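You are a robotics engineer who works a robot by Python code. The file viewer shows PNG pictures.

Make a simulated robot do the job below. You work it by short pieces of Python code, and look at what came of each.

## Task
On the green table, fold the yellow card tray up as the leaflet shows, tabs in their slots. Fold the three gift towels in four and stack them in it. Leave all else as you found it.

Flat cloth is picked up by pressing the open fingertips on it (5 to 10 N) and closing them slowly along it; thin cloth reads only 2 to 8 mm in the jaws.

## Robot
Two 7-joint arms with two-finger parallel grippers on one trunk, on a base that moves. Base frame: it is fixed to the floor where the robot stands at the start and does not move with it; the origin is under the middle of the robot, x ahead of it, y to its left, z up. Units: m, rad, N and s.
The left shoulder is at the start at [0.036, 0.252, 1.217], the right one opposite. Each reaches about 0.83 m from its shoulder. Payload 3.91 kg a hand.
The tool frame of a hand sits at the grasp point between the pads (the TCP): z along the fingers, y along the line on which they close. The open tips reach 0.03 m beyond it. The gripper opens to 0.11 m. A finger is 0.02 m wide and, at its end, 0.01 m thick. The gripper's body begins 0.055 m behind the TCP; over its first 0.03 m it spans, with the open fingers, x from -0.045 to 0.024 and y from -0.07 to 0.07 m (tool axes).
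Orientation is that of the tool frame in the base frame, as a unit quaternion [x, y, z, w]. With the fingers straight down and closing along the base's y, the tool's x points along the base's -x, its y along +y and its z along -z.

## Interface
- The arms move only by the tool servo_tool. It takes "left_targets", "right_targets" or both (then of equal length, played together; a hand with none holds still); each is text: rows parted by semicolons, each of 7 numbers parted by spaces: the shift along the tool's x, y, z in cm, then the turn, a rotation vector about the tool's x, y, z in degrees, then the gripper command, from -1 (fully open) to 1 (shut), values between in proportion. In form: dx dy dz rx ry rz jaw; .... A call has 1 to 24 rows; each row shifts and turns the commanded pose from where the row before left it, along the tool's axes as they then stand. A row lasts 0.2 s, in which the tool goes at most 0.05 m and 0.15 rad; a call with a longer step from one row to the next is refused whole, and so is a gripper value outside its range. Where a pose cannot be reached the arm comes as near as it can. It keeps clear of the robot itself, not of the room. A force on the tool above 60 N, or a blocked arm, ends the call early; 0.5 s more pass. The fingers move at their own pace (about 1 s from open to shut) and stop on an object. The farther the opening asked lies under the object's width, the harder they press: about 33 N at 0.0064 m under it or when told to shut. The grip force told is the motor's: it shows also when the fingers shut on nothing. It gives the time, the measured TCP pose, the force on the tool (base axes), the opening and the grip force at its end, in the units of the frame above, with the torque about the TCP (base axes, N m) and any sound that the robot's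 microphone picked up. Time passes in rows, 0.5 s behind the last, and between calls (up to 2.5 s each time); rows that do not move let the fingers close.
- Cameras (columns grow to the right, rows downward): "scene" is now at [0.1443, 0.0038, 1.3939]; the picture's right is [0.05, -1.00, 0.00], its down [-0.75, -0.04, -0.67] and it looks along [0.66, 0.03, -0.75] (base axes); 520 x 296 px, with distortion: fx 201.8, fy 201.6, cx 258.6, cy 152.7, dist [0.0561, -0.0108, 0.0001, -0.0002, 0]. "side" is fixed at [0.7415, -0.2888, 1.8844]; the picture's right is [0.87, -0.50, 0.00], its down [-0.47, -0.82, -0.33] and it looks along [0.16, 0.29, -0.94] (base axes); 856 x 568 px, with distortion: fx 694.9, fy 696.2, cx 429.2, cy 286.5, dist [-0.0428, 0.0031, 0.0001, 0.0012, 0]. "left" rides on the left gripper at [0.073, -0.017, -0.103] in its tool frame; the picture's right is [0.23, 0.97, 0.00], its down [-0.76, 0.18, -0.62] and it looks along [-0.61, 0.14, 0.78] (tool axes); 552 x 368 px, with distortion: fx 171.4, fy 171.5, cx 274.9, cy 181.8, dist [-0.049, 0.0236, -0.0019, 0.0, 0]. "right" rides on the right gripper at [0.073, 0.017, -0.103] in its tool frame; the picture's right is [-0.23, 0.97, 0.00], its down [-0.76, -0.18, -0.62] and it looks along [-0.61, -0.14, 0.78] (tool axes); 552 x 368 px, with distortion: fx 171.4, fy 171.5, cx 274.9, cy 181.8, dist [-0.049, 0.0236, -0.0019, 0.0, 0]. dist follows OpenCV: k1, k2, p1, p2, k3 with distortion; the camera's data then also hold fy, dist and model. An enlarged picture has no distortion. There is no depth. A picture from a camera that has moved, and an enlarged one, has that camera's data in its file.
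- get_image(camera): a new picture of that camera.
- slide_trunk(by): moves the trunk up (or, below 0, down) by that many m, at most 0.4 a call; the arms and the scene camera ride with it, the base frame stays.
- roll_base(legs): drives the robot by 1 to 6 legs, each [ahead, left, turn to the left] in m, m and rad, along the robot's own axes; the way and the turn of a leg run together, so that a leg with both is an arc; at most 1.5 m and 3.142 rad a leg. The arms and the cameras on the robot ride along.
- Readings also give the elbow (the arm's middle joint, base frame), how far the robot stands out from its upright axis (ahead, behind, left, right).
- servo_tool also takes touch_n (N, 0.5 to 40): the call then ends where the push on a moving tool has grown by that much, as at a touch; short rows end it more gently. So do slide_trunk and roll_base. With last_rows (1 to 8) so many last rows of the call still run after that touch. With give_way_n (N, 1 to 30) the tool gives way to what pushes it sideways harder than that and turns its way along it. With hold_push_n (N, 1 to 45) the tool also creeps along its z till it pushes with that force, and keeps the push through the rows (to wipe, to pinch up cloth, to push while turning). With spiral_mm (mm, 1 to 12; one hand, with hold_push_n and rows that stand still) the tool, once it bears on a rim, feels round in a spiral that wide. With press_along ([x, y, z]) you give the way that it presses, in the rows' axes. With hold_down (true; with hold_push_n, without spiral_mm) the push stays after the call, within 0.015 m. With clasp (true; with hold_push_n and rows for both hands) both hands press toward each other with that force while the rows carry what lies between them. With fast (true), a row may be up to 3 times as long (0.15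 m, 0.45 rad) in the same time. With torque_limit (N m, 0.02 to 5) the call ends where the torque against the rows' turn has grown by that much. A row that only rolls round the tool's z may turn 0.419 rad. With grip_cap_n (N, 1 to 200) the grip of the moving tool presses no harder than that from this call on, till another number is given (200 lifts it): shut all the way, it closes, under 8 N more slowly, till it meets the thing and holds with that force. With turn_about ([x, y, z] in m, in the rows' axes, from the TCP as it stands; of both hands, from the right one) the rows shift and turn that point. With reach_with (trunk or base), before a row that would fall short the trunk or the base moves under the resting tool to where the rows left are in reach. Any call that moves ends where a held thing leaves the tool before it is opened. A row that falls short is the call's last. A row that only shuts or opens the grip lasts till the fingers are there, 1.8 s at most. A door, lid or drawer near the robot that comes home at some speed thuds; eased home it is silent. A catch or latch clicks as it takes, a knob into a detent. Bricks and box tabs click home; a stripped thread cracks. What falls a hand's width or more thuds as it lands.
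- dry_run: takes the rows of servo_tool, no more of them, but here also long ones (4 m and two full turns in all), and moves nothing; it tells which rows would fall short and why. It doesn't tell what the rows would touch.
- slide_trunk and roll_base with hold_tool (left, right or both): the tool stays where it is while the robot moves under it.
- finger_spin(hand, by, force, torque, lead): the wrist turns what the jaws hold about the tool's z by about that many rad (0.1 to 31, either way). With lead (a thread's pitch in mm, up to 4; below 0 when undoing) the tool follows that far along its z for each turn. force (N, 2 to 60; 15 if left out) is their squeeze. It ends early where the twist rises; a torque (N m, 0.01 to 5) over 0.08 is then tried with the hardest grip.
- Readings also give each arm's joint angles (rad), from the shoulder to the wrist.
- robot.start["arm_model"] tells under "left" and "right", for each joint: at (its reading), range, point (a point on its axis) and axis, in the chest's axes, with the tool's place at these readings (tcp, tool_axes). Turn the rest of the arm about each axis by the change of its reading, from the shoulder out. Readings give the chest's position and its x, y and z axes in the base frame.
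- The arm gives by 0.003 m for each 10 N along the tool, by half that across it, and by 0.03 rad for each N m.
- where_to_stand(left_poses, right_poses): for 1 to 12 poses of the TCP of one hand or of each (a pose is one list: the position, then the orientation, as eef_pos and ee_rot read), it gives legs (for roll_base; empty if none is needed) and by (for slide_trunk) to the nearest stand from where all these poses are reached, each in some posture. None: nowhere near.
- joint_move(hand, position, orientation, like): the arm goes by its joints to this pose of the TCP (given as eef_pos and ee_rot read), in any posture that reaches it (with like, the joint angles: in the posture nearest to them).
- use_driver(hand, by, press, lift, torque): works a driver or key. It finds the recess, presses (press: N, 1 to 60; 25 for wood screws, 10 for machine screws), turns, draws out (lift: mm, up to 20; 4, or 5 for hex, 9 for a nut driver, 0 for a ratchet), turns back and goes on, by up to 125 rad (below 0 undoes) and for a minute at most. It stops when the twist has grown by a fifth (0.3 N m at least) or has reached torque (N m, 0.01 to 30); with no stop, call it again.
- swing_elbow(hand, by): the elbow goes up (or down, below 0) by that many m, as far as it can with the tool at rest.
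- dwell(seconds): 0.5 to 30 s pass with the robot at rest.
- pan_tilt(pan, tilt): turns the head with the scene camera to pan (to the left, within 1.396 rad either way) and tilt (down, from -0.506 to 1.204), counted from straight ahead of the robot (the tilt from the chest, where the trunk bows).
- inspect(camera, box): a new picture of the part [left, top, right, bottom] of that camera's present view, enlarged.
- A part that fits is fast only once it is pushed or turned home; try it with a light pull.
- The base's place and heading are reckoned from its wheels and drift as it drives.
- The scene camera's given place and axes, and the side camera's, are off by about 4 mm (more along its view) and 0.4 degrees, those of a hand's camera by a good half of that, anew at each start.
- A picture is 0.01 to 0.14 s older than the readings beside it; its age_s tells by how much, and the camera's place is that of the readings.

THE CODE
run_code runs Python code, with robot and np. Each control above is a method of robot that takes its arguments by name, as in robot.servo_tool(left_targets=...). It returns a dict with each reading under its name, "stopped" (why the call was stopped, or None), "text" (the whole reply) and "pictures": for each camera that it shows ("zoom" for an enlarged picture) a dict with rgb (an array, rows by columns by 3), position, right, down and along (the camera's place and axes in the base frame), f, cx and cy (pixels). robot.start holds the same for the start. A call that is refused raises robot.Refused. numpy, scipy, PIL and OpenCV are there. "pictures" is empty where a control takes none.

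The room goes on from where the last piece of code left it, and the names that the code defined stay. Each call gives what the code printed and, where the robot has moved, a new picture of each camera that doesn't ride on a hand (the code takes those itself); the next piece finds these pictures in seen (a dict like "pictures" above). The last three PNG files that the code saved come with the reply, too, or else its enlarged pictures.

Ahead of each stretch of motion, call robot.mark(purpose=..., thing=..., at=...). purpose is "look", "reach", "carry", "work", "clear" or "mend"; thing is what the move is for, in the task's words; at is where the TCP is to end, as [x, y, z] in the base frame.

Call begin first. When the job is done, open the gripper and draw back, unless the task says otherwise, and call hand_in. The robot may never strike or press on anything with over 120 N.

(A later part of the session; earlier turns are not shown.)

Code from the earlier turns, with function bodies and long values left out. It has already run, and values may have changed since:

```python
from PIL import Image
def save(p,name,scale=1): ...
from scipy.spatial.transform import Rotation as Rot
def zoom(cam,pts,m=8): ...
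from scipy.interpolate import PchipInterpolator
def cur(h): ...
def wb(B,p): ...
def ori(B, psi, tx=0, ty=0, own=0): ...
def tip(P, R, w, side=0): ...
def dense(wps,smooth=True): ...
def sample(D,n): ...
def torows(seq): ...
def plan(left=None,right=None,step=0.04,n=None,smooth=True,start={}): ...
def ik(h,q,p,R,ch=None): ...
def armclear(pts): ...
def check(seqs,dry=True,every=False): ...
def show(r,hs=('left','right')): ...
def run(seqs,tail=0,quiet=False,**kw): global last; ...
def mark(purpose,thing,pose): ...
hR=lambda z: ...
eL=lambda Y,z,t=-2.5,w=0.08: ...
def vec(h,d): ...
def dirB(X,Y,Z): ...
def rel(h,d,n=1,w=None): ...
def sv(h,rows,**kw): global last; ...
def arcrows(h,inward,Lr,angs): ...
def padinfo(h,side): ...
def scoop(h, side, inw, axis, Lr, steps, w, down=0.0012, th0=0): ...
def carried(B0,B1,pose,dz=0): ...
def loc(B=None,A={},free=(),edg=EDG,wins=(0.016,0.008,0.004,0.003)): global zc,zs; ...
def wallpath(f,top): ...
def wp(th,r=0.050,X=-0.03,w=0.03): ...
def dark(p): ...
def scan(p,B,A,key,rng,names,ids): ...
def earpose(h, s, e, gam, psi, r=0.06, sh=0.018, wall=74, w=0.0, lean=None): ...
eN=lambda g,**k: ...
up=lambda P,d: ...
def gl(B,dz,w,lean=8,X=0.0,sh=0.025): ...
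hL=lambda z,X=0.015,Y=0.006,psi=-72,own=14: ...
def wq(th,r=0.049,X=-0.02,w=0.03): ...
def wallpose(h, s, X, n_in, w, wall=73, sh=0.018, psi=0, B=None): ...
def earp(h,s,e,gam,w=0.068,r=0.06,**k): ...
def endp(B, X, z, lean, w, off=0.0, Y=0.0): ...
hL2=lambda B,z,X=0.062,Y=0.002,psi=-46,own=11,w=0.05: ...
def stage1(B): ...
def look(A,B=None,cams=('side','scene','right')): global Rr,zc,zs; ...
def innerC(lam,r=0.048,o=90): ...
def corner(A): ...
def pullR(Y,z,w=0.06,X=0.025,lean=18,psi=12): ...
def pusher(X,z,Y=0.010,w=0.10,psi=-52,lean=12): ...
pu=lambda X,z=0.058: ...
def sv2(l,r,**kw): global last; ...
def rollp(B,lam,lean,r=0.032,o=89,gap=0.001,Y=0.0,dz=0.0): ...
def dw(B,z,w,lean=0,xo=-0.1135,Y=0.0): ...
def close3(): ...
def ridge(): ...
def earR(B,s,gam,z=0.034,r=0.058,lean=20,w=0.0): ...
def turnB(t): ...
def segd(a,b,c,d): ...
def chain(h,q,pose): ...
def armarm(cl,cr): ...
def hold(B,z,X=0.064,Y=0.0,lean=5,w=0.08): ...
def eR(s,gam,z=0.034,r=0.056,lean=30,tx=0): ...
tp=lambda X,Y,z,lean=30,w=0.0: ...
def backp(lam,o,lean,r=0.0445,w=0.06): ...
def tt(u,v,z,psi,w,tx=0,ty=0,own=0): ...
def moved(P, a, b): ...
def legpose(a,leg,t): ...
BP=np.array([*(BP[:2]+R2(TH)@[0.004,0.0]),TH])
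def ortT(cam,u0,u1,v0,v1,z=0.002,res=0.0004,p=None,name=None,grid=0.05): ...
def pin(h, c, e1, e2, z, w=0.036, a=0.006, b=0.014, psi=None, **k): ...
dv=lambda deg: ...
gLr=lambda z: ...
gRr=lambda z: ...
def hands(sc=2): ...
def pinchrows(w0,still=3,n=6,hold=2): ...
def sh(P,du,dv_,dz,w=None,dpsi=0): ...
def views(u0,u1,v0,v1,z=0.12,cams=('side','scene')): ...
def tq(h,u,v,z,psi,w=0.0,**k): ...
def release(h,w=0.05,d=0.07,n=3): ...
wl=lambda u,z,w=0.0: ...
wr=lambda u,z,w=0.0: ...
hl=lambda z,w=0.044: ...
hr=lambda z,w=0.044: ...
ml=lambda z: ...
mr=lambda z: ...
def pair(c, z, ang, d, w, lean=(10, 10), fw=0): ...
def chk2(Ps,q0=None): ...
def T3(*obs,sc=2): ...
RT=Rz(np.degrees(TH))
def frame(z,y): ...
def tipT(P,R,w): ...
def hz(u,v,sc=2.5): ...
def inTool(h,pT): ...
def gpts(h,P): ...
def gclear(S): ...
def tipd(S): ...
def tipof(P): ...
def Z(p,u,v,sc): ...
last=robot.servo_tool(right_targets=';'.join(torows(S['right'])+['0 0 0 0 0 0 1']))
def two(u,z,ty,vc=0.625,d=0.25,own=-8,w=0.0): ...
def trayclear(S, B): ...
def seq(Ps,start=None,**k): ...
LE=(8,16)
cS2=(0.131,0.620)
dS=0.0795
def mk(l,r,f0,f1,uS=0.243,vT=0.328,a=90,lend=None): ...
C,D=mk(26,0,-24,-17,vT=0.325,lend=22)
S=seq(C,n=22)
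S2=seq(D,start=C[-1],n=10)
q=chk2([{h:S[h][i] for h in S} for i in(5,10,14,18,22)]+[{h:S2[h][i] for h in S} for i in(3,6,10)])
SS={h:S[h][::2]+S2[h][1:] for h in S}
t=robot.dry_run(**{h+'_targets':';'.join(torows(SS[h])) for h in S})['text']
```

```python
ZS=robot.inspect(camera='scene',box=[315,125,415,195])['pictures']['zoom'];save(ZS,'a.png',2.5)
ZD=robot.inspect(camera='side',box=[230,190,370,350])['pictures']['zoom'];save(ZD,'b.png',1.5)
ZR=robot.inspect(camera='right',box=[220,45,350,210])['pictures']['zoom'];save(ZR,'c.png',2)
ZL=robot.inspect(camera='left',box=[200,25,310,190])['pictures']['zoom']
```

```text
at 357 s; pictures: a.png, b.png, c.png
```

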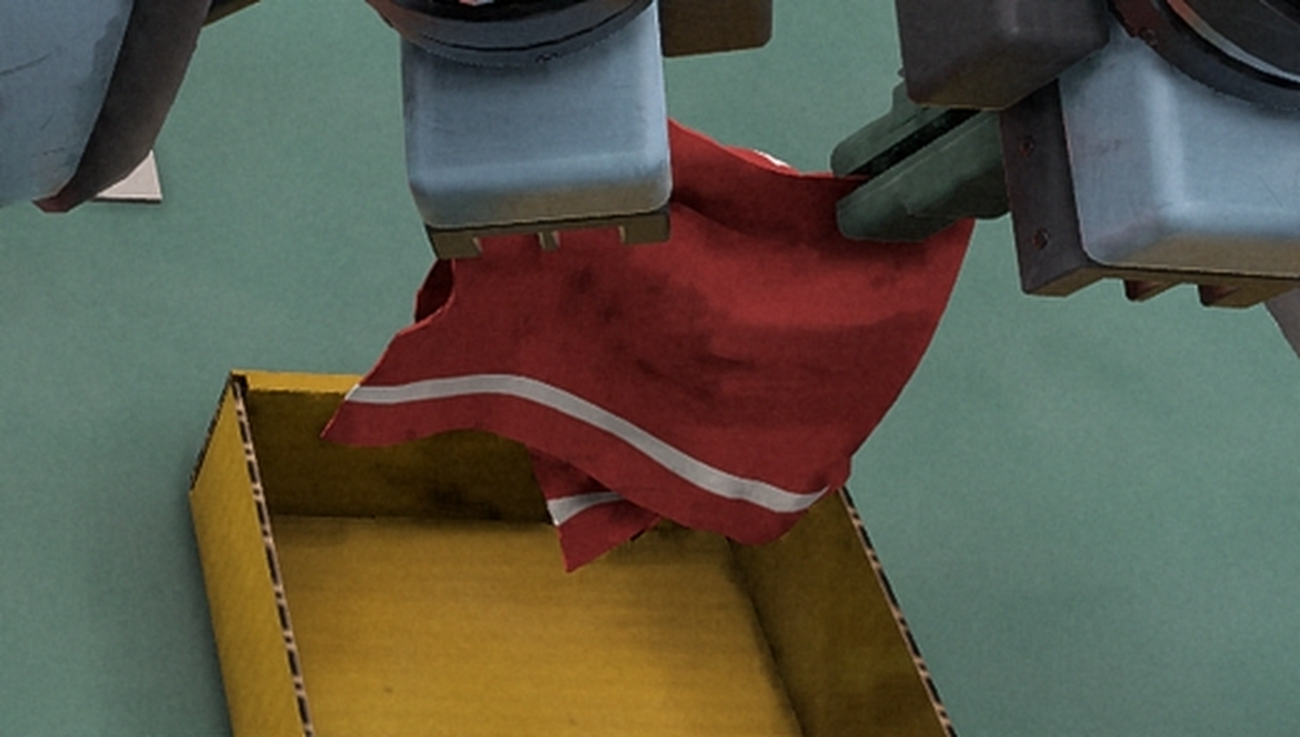

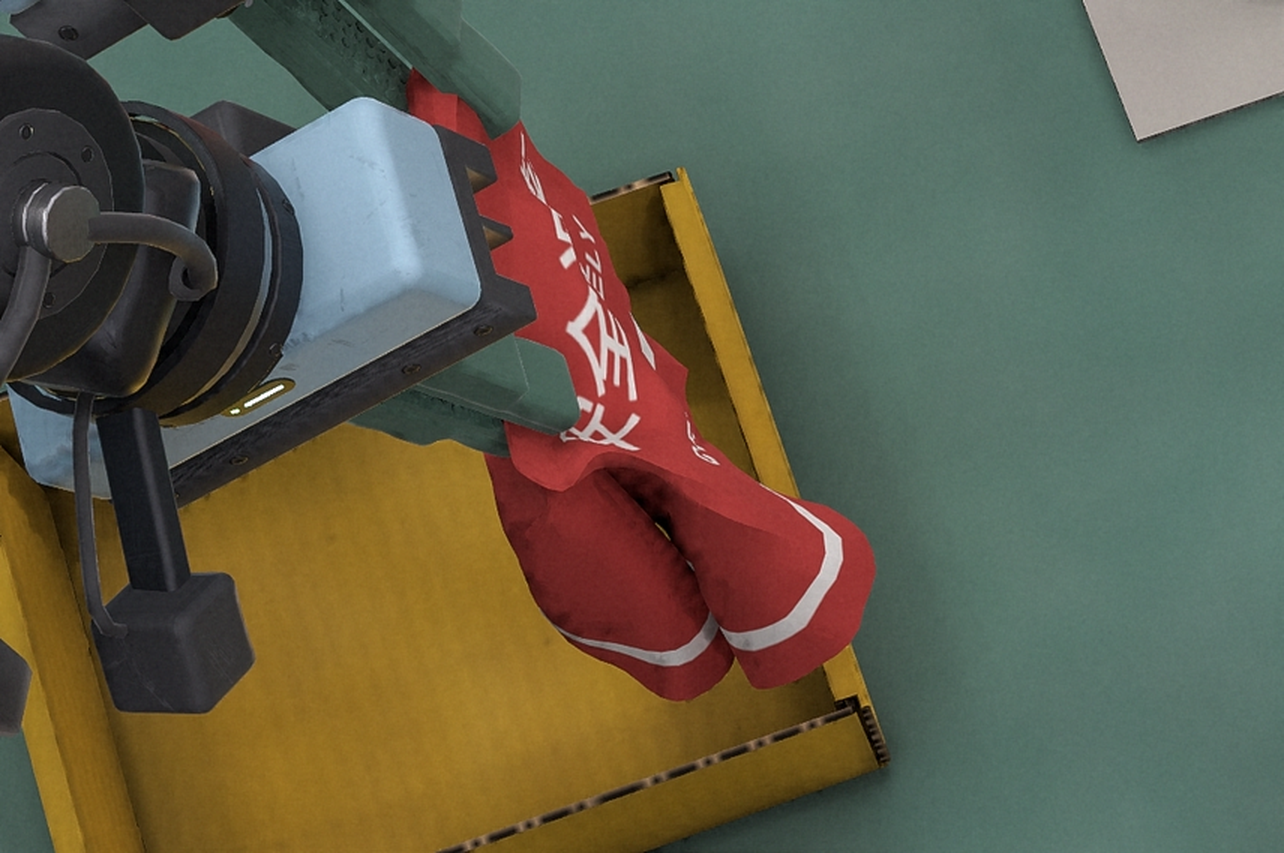

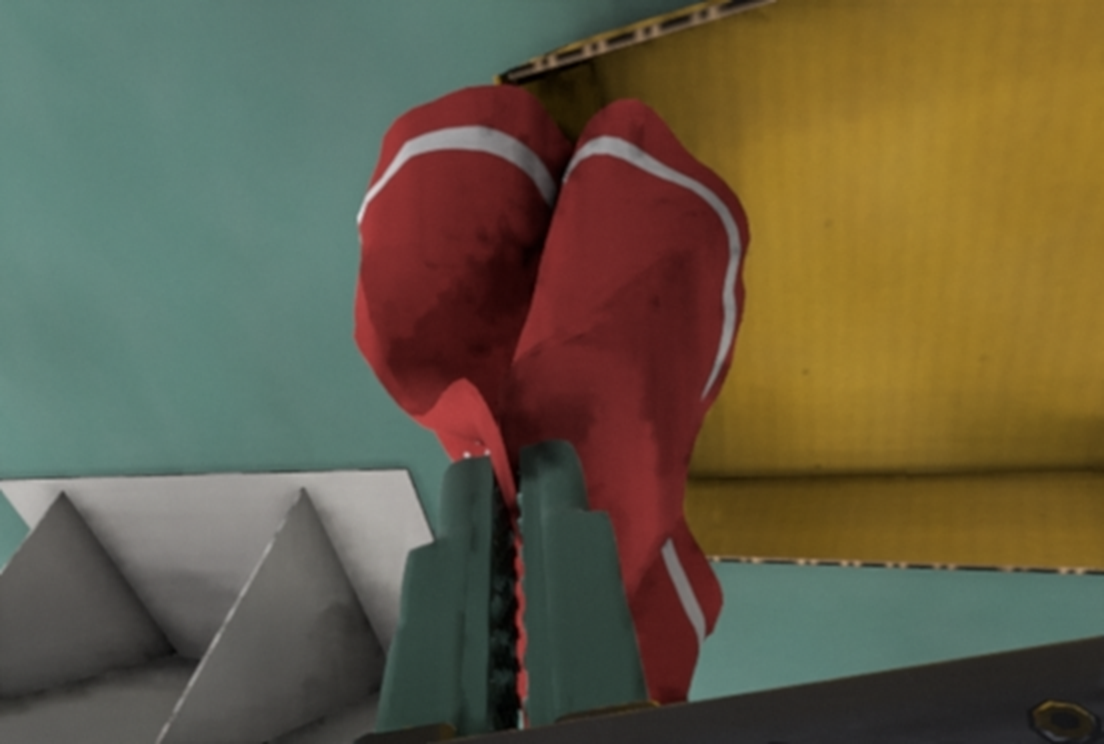

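```python
save(ZL,'a.png',2)
```

```text
at 357 s; pictures: a.png
```

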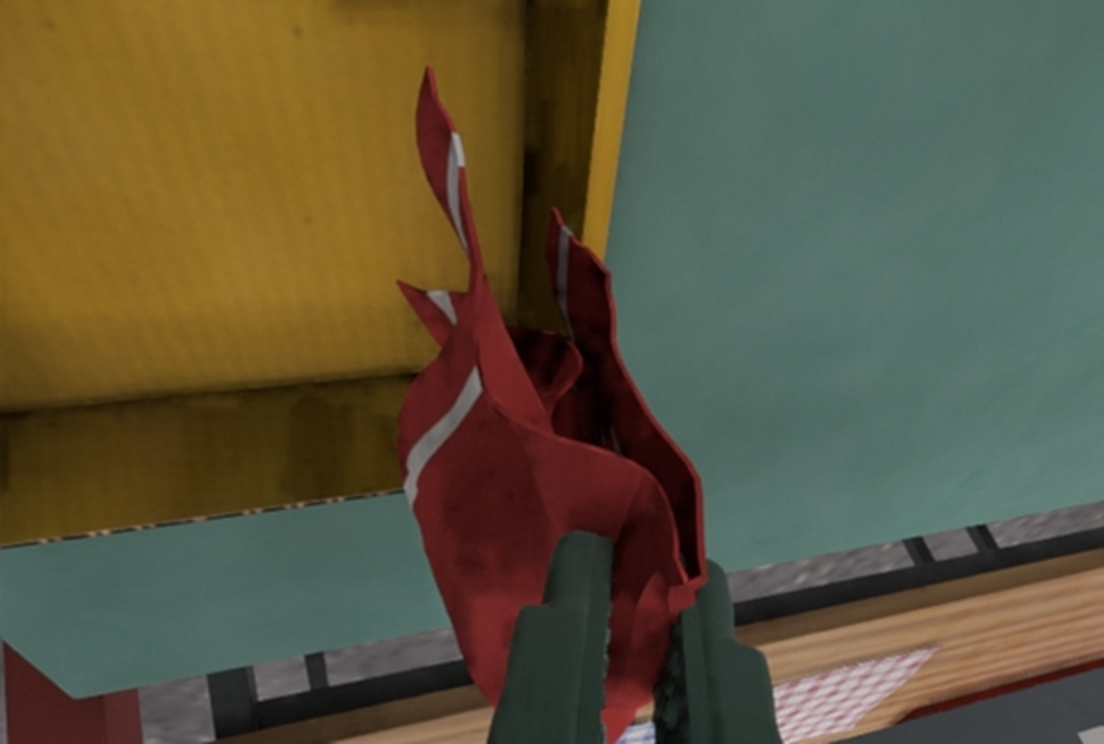

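```python
print('outer corner',T3(Z(ZS,322,437,2.5),(ZL,430,68)))
print('inner corner',T3(Z(ZS,570,572,2.5),(ZL,398,281)))
print('inner stripe',T3(Z(ZS,553,512,2.5),(ZL,438,291)))
print('near tube tip',T3(Z(ZD,683,700,1.5),(ZR,628,98)),'far tube tip',T3(Z(ZD,770,688,1.5),(ZR,505,86)))
print(tipof(cur('left')),tipof(cur('right')))
z=robot.inspect(camera='left',box=[215,75,305,160])['pictures']['zoom']
im=(255*(z['rgb']/255.)**0.55).astype(np.uint8);Image.fromarray(im).resize((1104,744),Image.LANCZOS).save('a.png');ZL2=z
```

```text
outer corner (array([0.2229, 0.4087, 0.1151]), [0.0006, 0.0006])
inner corner (array([0.2181, 0.3226, 0.061 ]), [0.0001, 0.0001])
inner stripe (array([0.2275, 0.3312, 0.0776]), [0.0004, 0.0004])
near tube tip (array([0.2387, 0.2429, 0.0855]), [0.0019, 0.0019]) far tube tip (array([0.2637, 0.2317, 0.1034]), [0.0018, 0.0018])
[0.2406 0.3679 0.2104] [0.2369 0.2905 0.2006]
at 357 s; pictures: a.png
```

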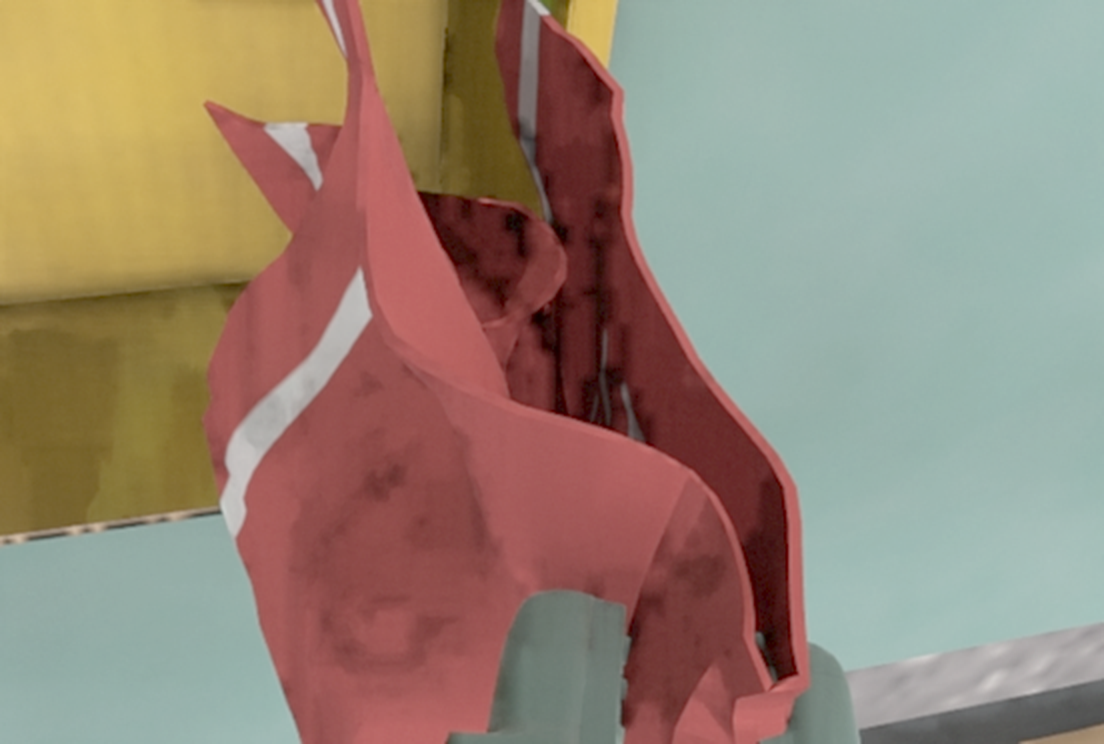

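```python
z=robot.inspect(camera='left',box=[245,130,315,215])['pictures']['zoom']
im=(255*(z['rgb']/255.)**0.55).astype(np.uint8);Image.fromarray(im).resize((1104,744),Image.LANCZOS).save('a.png')
P=cur('left');z=zoom('side',[P[0]+P[1][:,2]*0.02],30)
im=(255*(z['rgb']/255.)**0.8).astype(np.uint8);Image.fromarray(im).save('b.png')
print(last['text'])
```

```text
time_s: 355.6
left_eef_pos: [0.7418, 0.195, 1.0349]
left_ee_rot: [0.767, 0.566, -0.039, 0.299]
left_wrist_force: [-0.5, -3.3, -2.1]
left_ft_torque: [-0.03, 0.0, -0.01]
left_opening: 0.0109
left_finger_force: 25.7
left_joint angles: [1.681, -0.237, -1.379, 1.066, -2.075, 1.115, 2.74]
left_elbow: [0.617, 0.5902, 1.1631]
right_eef_pos: [0.7221, 0.1062, 1.028]
right_ee_rot: [-0.619, 0.758, -0.158, 0.135]
right_wrist_force: [0.5, 2.9, 0.7]
right_ft_torque: [0.17, -0.09, 0.03]
right_opening: 0.0036
right_finger_force: 33.6
right_joint angles: [1.854, 1.051, -1.597, 1.906, 1.218, -1.276, -0.616]
right_elbow: [0.392, -0.0541, 1.213]
left joints allow a turn about the tool's z of: [5.76, -0.349]
right joints allow a turn about the tool's z of: [3.665, -2.443]
trunk travel left (down, up): [-0.472, 0.043]
robot x, y, heading: [0.2499, 0.5014, -0.155]
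stands out: [0.57, 0.28, 0.32, 0.59]
chest position: [0.2664, 0.4979, 1.2222]
chest axes: [[0.9445, -0.15, -0.2924], [0.157, 0.9876, 0.0003], [0.2887, -0.0461, 0.9563]]
head pan, tilt: [0.049, 0.843]
stops so far: 1
at 357 s; pictures: a.png, b.png
```

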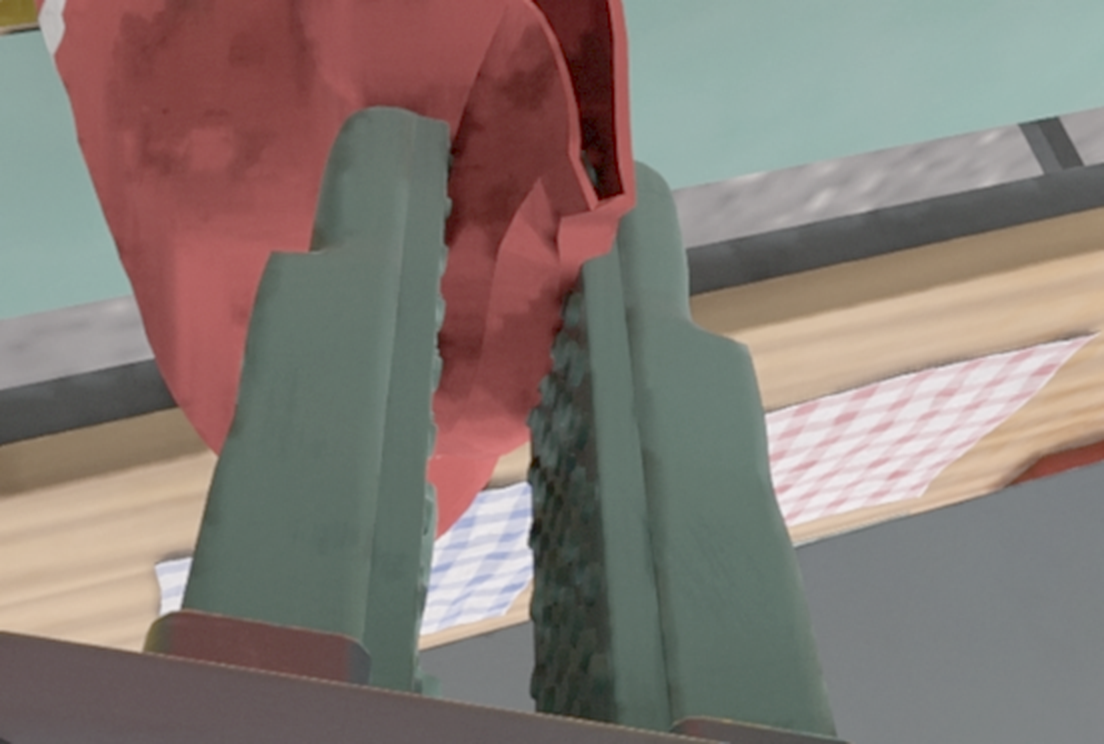

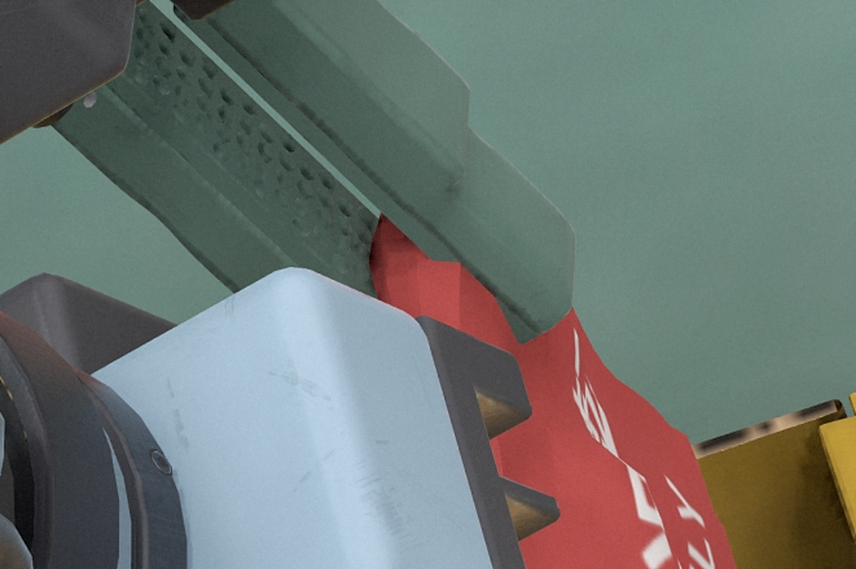

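```python
def tilt(PR,th,lL,lR,ang=90,fw=0,d=0.078,wl=0):
    P=pair((0,0),0,ang,d,0,(lL,lR),fw);e=np.r_[dv(ang)*np.cos(np.radians(th)),-np.sin(np.radians(th))];PR=np.array(PR)
    return {'right':tipT(PR+[0,0,-0.003],P['right'][1],0),'left':tipT(PR+e*d+[0,0,0.0015],P['left'][1],wl)}
for PRr,ang,fw in(((0.2,0.52,0.33),90,-10),((0.2,0.52,0.33),70,-10),((0.17,0.55,0.33),55,-8)):
    W=[tilt((0.225,0.34,0.25),8,30,-3,ang=88,fw=-22),tilt((0.21,0.44,0.30),35,50,-20,ang=(88+ang)/2,fw=-15),tilt(PRr,70,80,-42,ang=ang,fw=fw)]
    S=seq(W,n=16);print(PRr,ang);check(S);gclear(S);print(tipd(S));_=chk2([{h:S[h][i] for h in S} for i in(4,8,12,16)])
```

```text
(0.2, 0.52, 0.33) 90
left rows 16 ikerr 0.0000 pillar 0.561 q [ 1.12  0.4  -0.84  1.61 -1.25  0.86  2.  ] elbow [-0.03  0.97] 1.02 ext 0.488
right rows 16 ikerr 0.0002 pillar 0.133 q [ 2.28 -0.04 -1.93  1.3   1.68 -1.99 -0.34] elbow [0.04 0.39] 1.34 ext 0.546
every row is in reach
hand-hand min 0.032 at 0; lowest body 0.179
[0.078 0.082 0.086 0.09  0.093 0.096 0.098 0.097 0.093 0.087 0.083 0.08  0.078 0.076 0.075 0.074 0.074]
err 0.0000 0.0000 ext 0.521 0.414 armarm 0.144 pillar 0.163 [ 1.64  0.06 -1.28  1.44 -1.96  1.13  2.75] [ 1.96  0.88 -1.57  1.93  1.29 -1.52 -0.47]
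err 0.0000 0.0000 ext 0.484 0.444 armarm 0.150 pillar 0.244 [ 1.5   0.31 -1.14  1.62 -1.75  1.    2.58] [ 2.05  0.58 -1.58  1.81  1.37 -1.78 -0.33]
err 0.0000 0.0002 ext 0.475 0.493 armarm 0.139 pillar 0.343 [ 1.32  0.42 -1.01  1.67 -1.51  0.87  2.33] [ 2.11  0.28 -1.64  1.58  1.45 -1.99 -0.28]
err 0.0000 0.0002 ext 0.488 0.546 armarm 0.138 pillar 0.443 [ 1.14  0.42 -0.87  1.61 -1.22  0.84  1.99] [ 2.28 -0.04 -1.93  1.3   1.68 -1.99 -0.34]
(0.2, 0.52, 0.33) 70
left rows 16 ikerr 0.0000 pillar 0.563 q [ 1.27  0.22 -0.81  1.15 -1.03  1.33  1.67] elbow [0.01 0.91] 1.05 ext 0.570
right rows 16 ikerr 0.0005 pillar 0.134 q [ 2.33 -0.17 -2.17  1.01  2.   -1.99 -0.24] elbow [0.03 0.44] 1.34 ext 0.589
every row is in reach
hand-hand min 0.032 at 0; lowest body 0.179
[0.078 0.083 0.088 0.091 0.092 0.092 0.091 0.089 0.086 0.081 0.078 0.076 0.075 0.074 0.074 0.073 0.074]
err 0.0000 0.0000 ext 0.524 0.416 armarm 0.143 pillar 0.170 [ 1.63  0.08 -1.26  1.43 -1.9   1.12  2.66] [ 1.97  0.85 -1.56  1.92  1.29 -1.55 -0.43]
err 0.0000 0.0000 ext 0.520 0.461 armarm 0.141 pillar 0.266 [ 1.52  0.25 -1.11  1.44 -1.55  1.08  2.27] [ 2.05  0.51 -1.58  1.73  1.4  -1.86 -0.2 ]
err 0.0000 0.0002 ext 0.537 0.524 armarm 0.135 pillar 0.368 [ 1.39  0.29 -0.97  1.35 -1.24  1.14  1.93] [ 2.17  0.2  -1.74  1.42  1.6  -1.99 -0.12]
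err 0.0000 0.0014 ext 0.570 0.589 armarm 0.138 pillar 0.484 [ 1.29  0.23 -0.86  1.15 -0.99  1.31  1.65] [ 2.33 -0.17 -2.16  1.01  1.99 -1.99 -0.24]
(0.17, 0.55, 0.33) 55
left rows 16 ikerr 0.0000 pillar 0.566 q [ 1.36  0.16 -0.84  0.95 -0.95  1.65  1.56] elbow [0.03 0.89] 1.07 ext 0.597
right rows 16 ikerr 0.0060 pillar 0.135 q [ 2.37 -0.33 -2.42  0.85  2.4  -1.99 -0.14] elbow [0.01 0.48] 1.35 ext 0.608
right hand would fall short: row 16 (row 16: the arm would meet the robot's body; short by 0.013 m and 0.052 rad; no clear posture reaches the last pose from here; it does with the base 0.2 m ahead and 0.0 to the left; with reach_with the robot looks for a place from which the rows are in reach)
hand-hand min 0.032 at 0; lowest body 0.180
[0.078 0.083 0.089 0.087 0.087 0.087 0.086 0.085 0.083 0.081 0.079 0.077 0.076 0.074 0.074 0.074 0.074]
err 0.0000 0.0000 ext 0.529 0.421 armarm 0.138 pillar 0.180 [ 1.63  0.08 -1.24  1.4  -1.85  1.12  2.58] [ 1.98  0.81 -1.56  1.9   1.3  -1.6  -0.38]
err 0.0000 0.0000 ext 0.549 0.474 armarm 0.138 pillar 0.277 [ 1.54  0.19 -1.1   1.28 -1.43  1.17  2.05] [ 2.04  0.48 -1.58  1.67  1.42 -1.9  -0.12]
err 0.0000 0.0002 ext 0.573 0.542 armarm 0.135 pillar 0.386 [ 1.45  0.21 -0.97  1.13 -1.12  1.37  1.73] [ 2.2   0.14 -1.81  1.32  1.75 -1.99  0.02]
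err 0.0000 0.0107 ext 0.597 0.608 armarm 0.138 pillar 0.523 [ 1.38  0.18 -0.9   0.95 -0.89  1.63  1.55] [ 2.36 -0.31 -2.38  0.85  2.37 -1.99 -0.12]
at 357 s; pictures: scene, side
```

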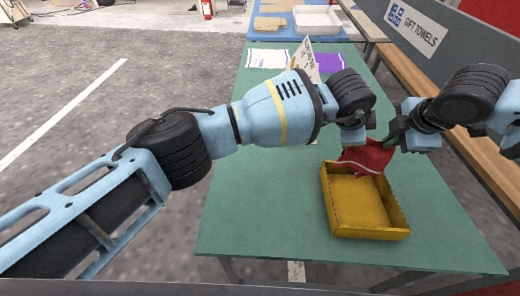

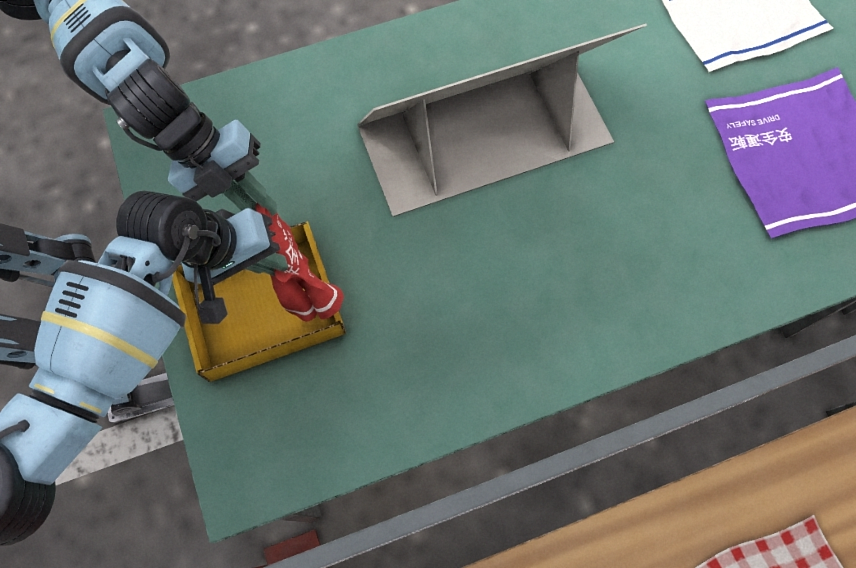

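```python
def sync(fn,K,n=None,step=0.03):
    # K: rows of parameters for fn -> {'left','right'}; both hands move in step
    K=np.array(K,float);Ps=[fn(*k) for k in K]
    def dist(a,b): return max(max(np.linalg.norm(a[h][0]-b[h][0]),Rot.from_matrix(a[h][1].T@b[h][1]).magnitude()/3) for h in a)
    t=np.r_[0,np.cumsum([max(dist(a,b),1e-4) for a,b in zip(Ps[:-1],Ps[1:])])];f=PchipInterpolator(t,K)
    s=np.linspace(0,t[-1],120);Q=[fn(*k) for k in f(s)];c=np.r_[0,np.cumsum([max(dist(a,b),1e-7) for a,b in zip(Q[:-1],Q[1:])])]
    n=n or int(np.ceil(c[-1]/step));Q=[fn(*k) for k in f(np.interp(np.linspace(0,c[-1],n+1),c,s))]
    return {h:[q[h] for q in Q] for h in Q[0]}
def fromnow(S): return {h:[cur(h)]+S[h][1:] for h in S}
def dry(S):
    n=len(next(iter(S.values())))-1;k=int(np.ceil(n/24))
    t=robot.dry_run(**{h+'_targets':';'.join(torows(s[::k]+([s[-1]] if n%k else []))) for h,s in S.items()})['text'];print(t[:400]);return 'every row' in t
ft=lambda u,v,z,th,lL,lR,ang,fw,d: tilt((u,v,z),th,lL,lR,ang,fw,d)
K=[(0.237,0.2905,0.204,-3.5,26,0,88,-24,0.078),(0.228,0.32,0.25,8,31,-4,88,-21,0.078),(0.21,0.43,0.285,38,52,-22,89,-14,0.077),(0.19,0.51,0.29,72,82,-44,90,-6,0.076)]
S=fromnow(sync(ft,K,n=16));gclear(S);trayclear(S,BP);print(tipd(S));_=chk2([{h:S[h][i] for h in S} for i in(4,8,12,16)])
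if dry(S):
    mark('mend','red gift towel',S['left'][-1]);run(S);hands()
    ZS=robot.inspect(camera='scene',box=[250,100,370,220])['pictures']['zoom'];save(ZS,'a.png',2.5)
```

```text
hand-hand min 0.032 at 6; lowest body 0.138
tray clearance 0.135 ('right', 0, array([ 0.053, -0.042,  0.196]))
[0.078 0.078 0.078 0.077 0.077 0.076 0.076 0.075 0.074 0.074 0.074 0.073 0.073 0.072 0.072 0.072 0.072]
err 0.0000 0.0000 ext 0.534 0.425 armarm 0.124 pillar 0.177 [ 1.63  0.02 -1.26  1.37 -1.94  1.11  2.71] [ 1.99  0.82 -1.57  1.89  1.32 -1.61 -0.46]
err 0.0000 0.0000 ext 0.493 0.461 armarm 0.126 pillar 0.276 [ 1.46  0.28 -1.14  1.58 -1.75  0.97  2.55] [ 2.04  0.48 -1.61  1.73  1.38 -1.87 -0.31]
err 0.0000 0.0002 ext 0.487 0.504 armarm 0.130 pillar 0.364 [ 1.26  0.39 -1.02  1.61 -1.48  0.85  2.26] [ 2.11  0.21 -1.73  1.53  1.49 -1.99 -0.28]
err 0.0000 0.0002 ext 0.497 0.541 armarm 0.136 pillar 0.441 [ 1.06  0.37 -0.87  1.56 -1.19  0.83  1.93] [ 2.21 -0.03 -1.96  1.33  1.68 -1.99 -0.32]
every row is in reach
right pos [0.7248, 0.3496, 1.1057] tipB [ 17.4 187.4 284.3] F [-0.2, -0.1, -1.4] Fb [-0.2 -0.1] T [-0.12, -0.1, -0.04] open 0.0036 32.9 q [ 2.3  -0.09 -2.12  1.32  1.82 -1.86 -0.35] pillar 0.457
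left pos [0.7316, 0.3825, 1.0239] tipB [ 17.2 212.2 219.5] F [-0.1, 0.6, 0.2] Fb [-0.2  0.6] T [-0.02, -0.02, -0.01] open 0.0029 13.0 q [ 1.03  0.36 -0.83  1.56 -1.24  0.86  1.95] pillar 1.001
  >> left joints allow a turn about the tool's z of: [4.887, -2.618]
  >> right joints allow a turn about the tool's z of: [2.443, -2.618]
at 362 s; pictures: scene, side, l.png, r.png, a.png
```

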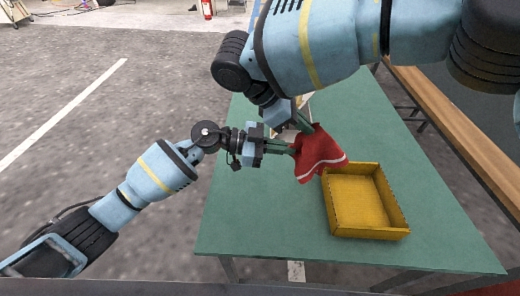

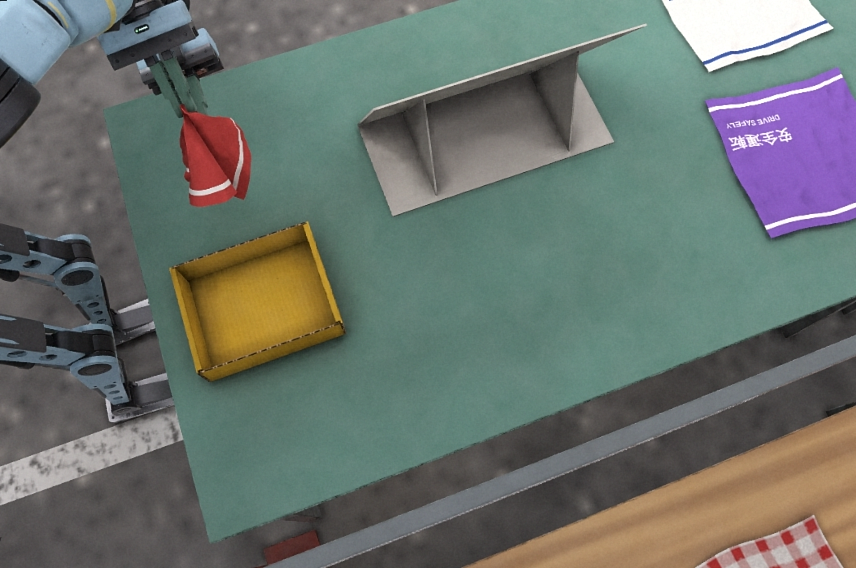

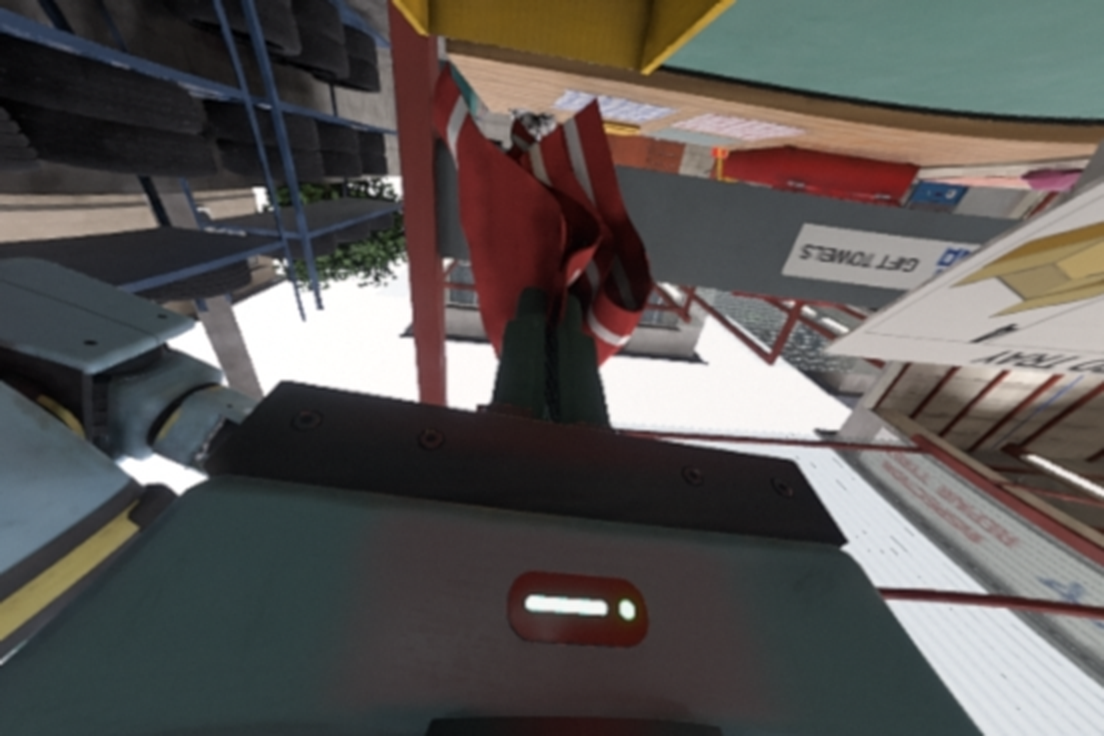

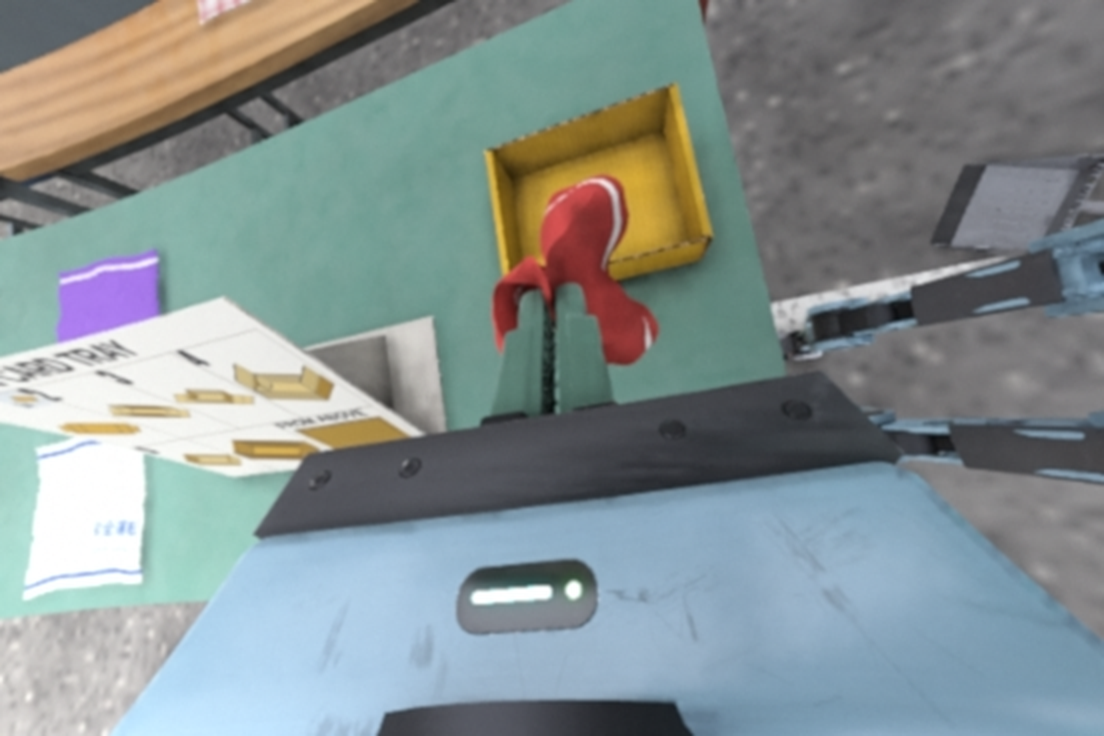

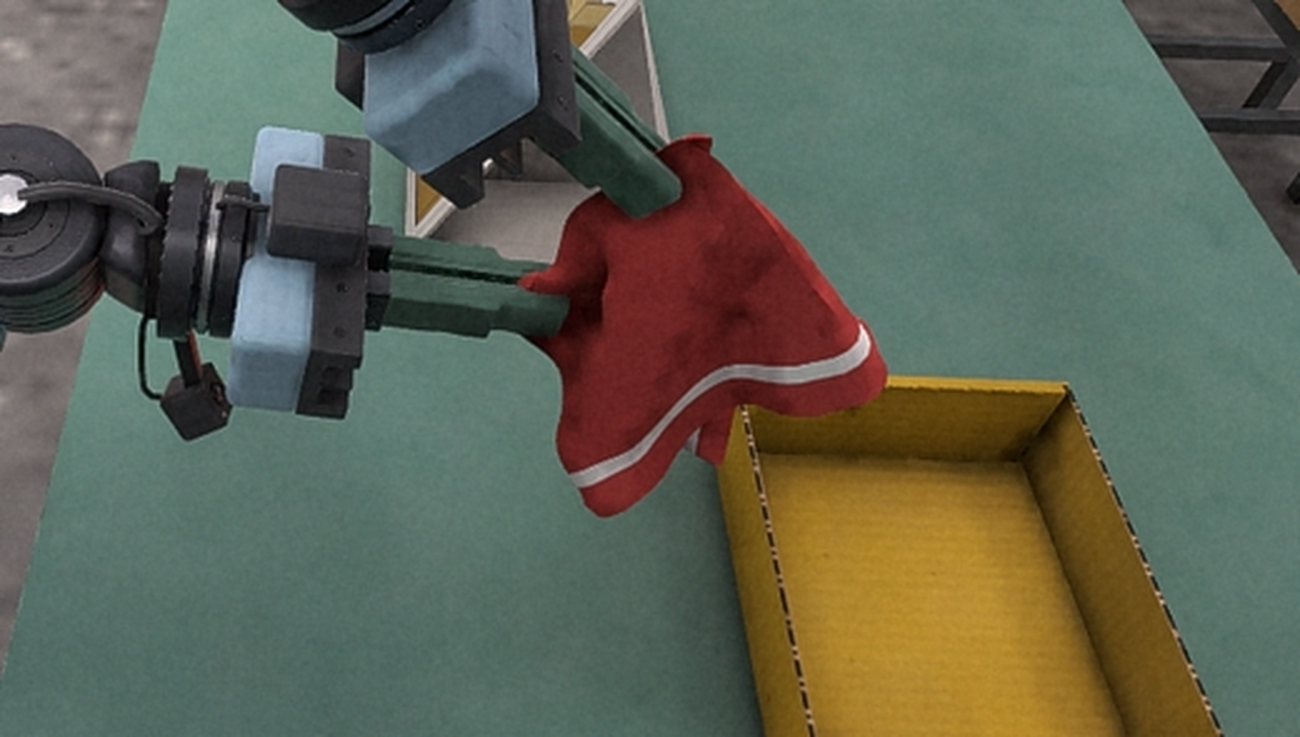

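```python
def gam(z,name,g=0.55,sc=2):
    im=Image.fromarray((255*(z['rgb']/255.)**g).astype(np.uint8));im.resize((int(im.width*sc),int(im.height*sc)),Image.LANCZOS).save(name)
ZL=robot.inspect(camera='left',box=[205,20,340,195])['pictures']['zoom'];gam(ZL,'a.png',0.5,2.5)
ZD=robot.inspect(camera='side',box=[160,85,270,220])['pictures']['zoom'];gam(ZD,'b.png',0.9,1.3)
```

```text
at 362 s; pictures: a.png, b.png
```

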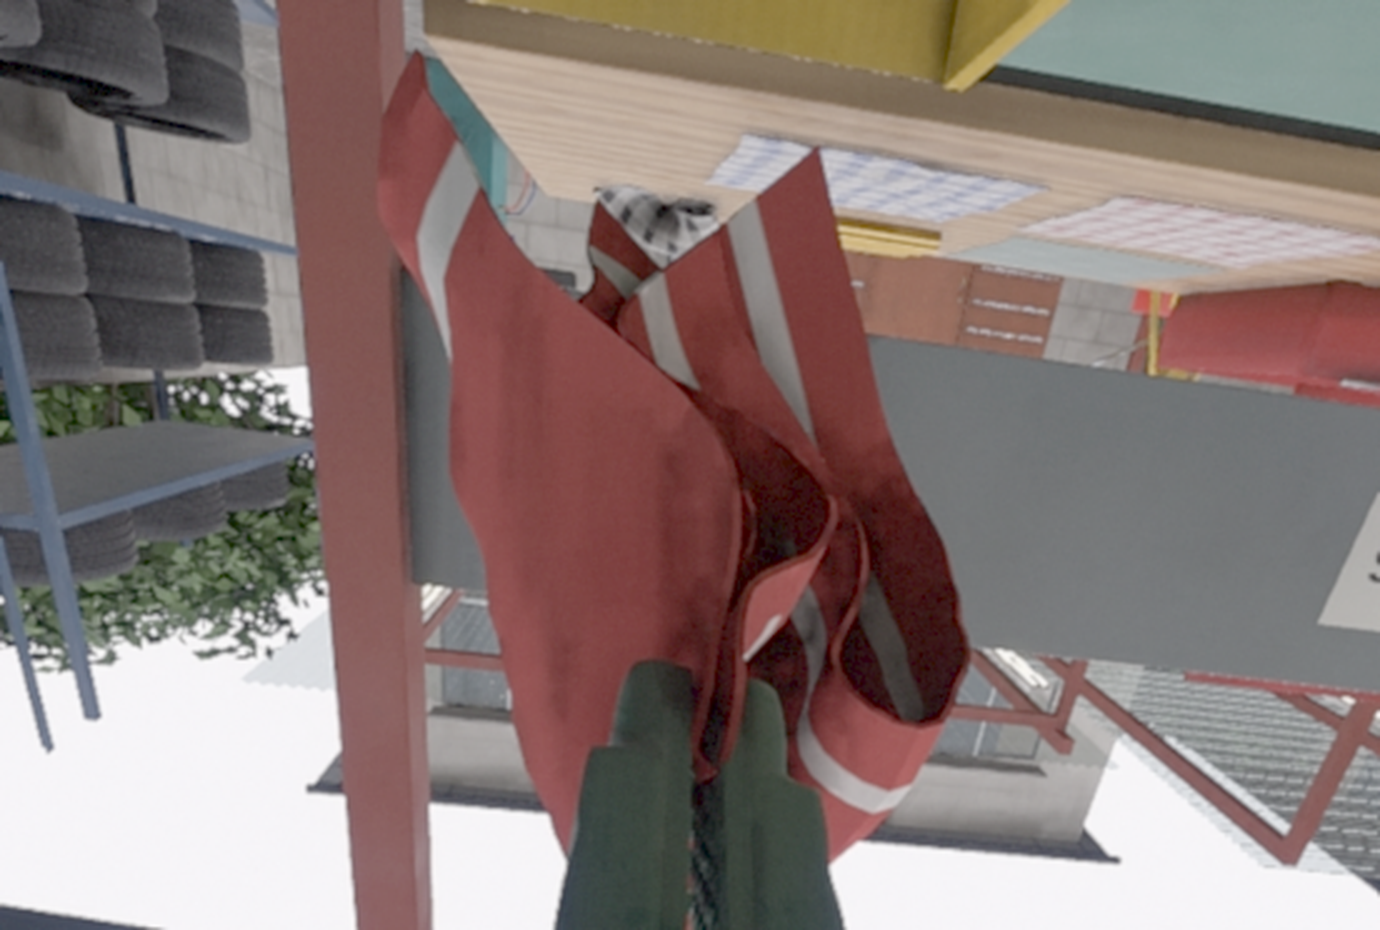

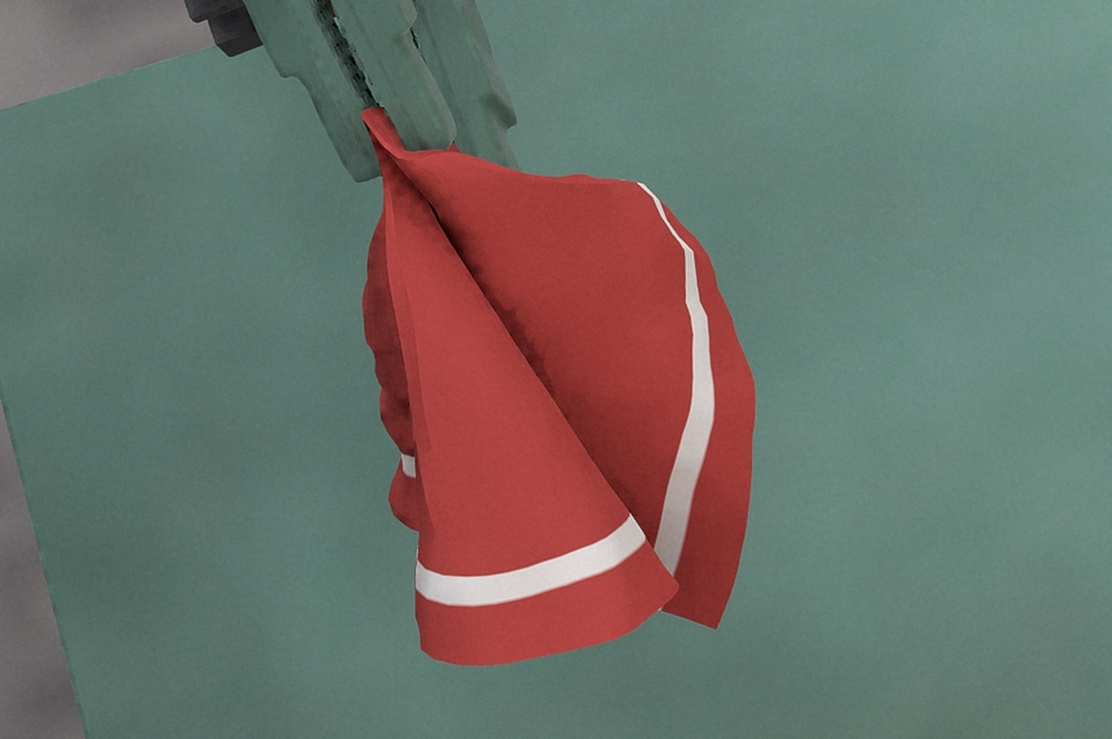

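```python
ZS=robot.inspect(camera='scene',box=[280,130,350,195])['pictures']['zoom']
P=cur('left');o=(P[0],P[1],0.04)
E=(P[0]+RT@np.array([-0.015,0.06,-0.03]),P[1],0.045);M=(P[0]-P[1][:,2]*0.03,P[1],0.045)
S=plan(left=[M,E],start={'left':o},n=3);S={'left':[P]+S['left']};gclear(S)
if dry(S):
    mark('mend','red gift towel',E);run(S)
```

```text
hand-hand min 0.039 at 0; lowest body 0.109
every row is in reach
left pos [0.7261, 0.4439, 0.994] tipB [  1.8 271.9 189.9] F [0.2, 0.1, 0.4] Fb [0.2 0.1] T [0.03, -0.01, -0.06] open 0.0439 0.1 q [ 0.91  0.48 -0.76  1.61 -1.15  0.92  1.82] pillar 1.041
  >> left joints allow a turn about the tool's z of: [4.887, -2.618]
at 363 s; pictures: scene, side, 883_zoom.png
```

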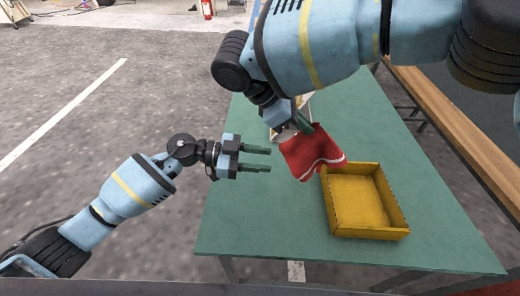

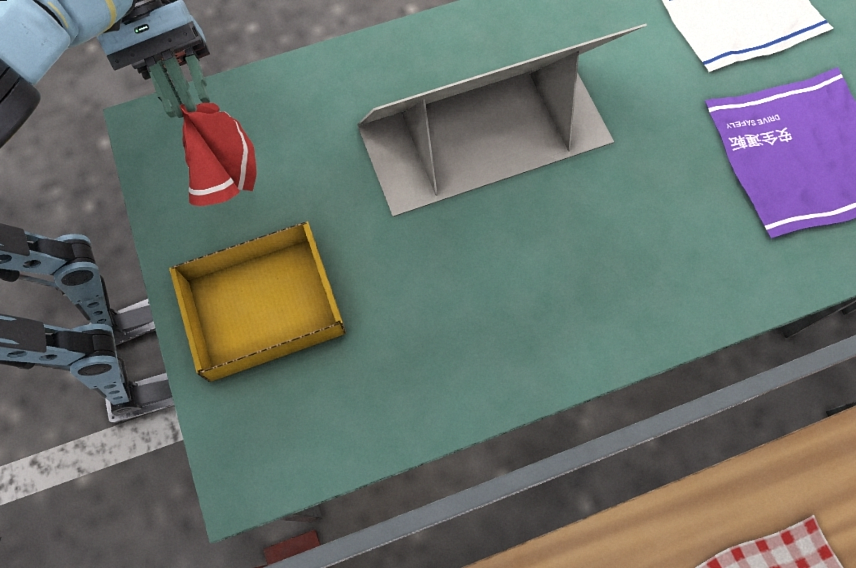

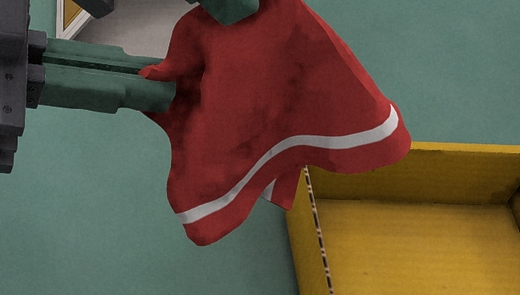

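```python
ZS=robot.inspect(camera='scene',box=[265,110,365,200])['pictures']['zoom'];gam(ZS,'a.png',0.8,2.5)
ZL=robot.inspect(camera='left',box=[220,60,360,200])['pictures']['zoom'];gam(ZL,'b.png',0.55,2)
ZD=robot.inspect(camera='side',box=[160,85,270,220])['pictures']['zoom'];gam(ZD,'c.png',0.9,1.3)
```

```text
at 364 s; pictures: a.png, b.png, c.png
```

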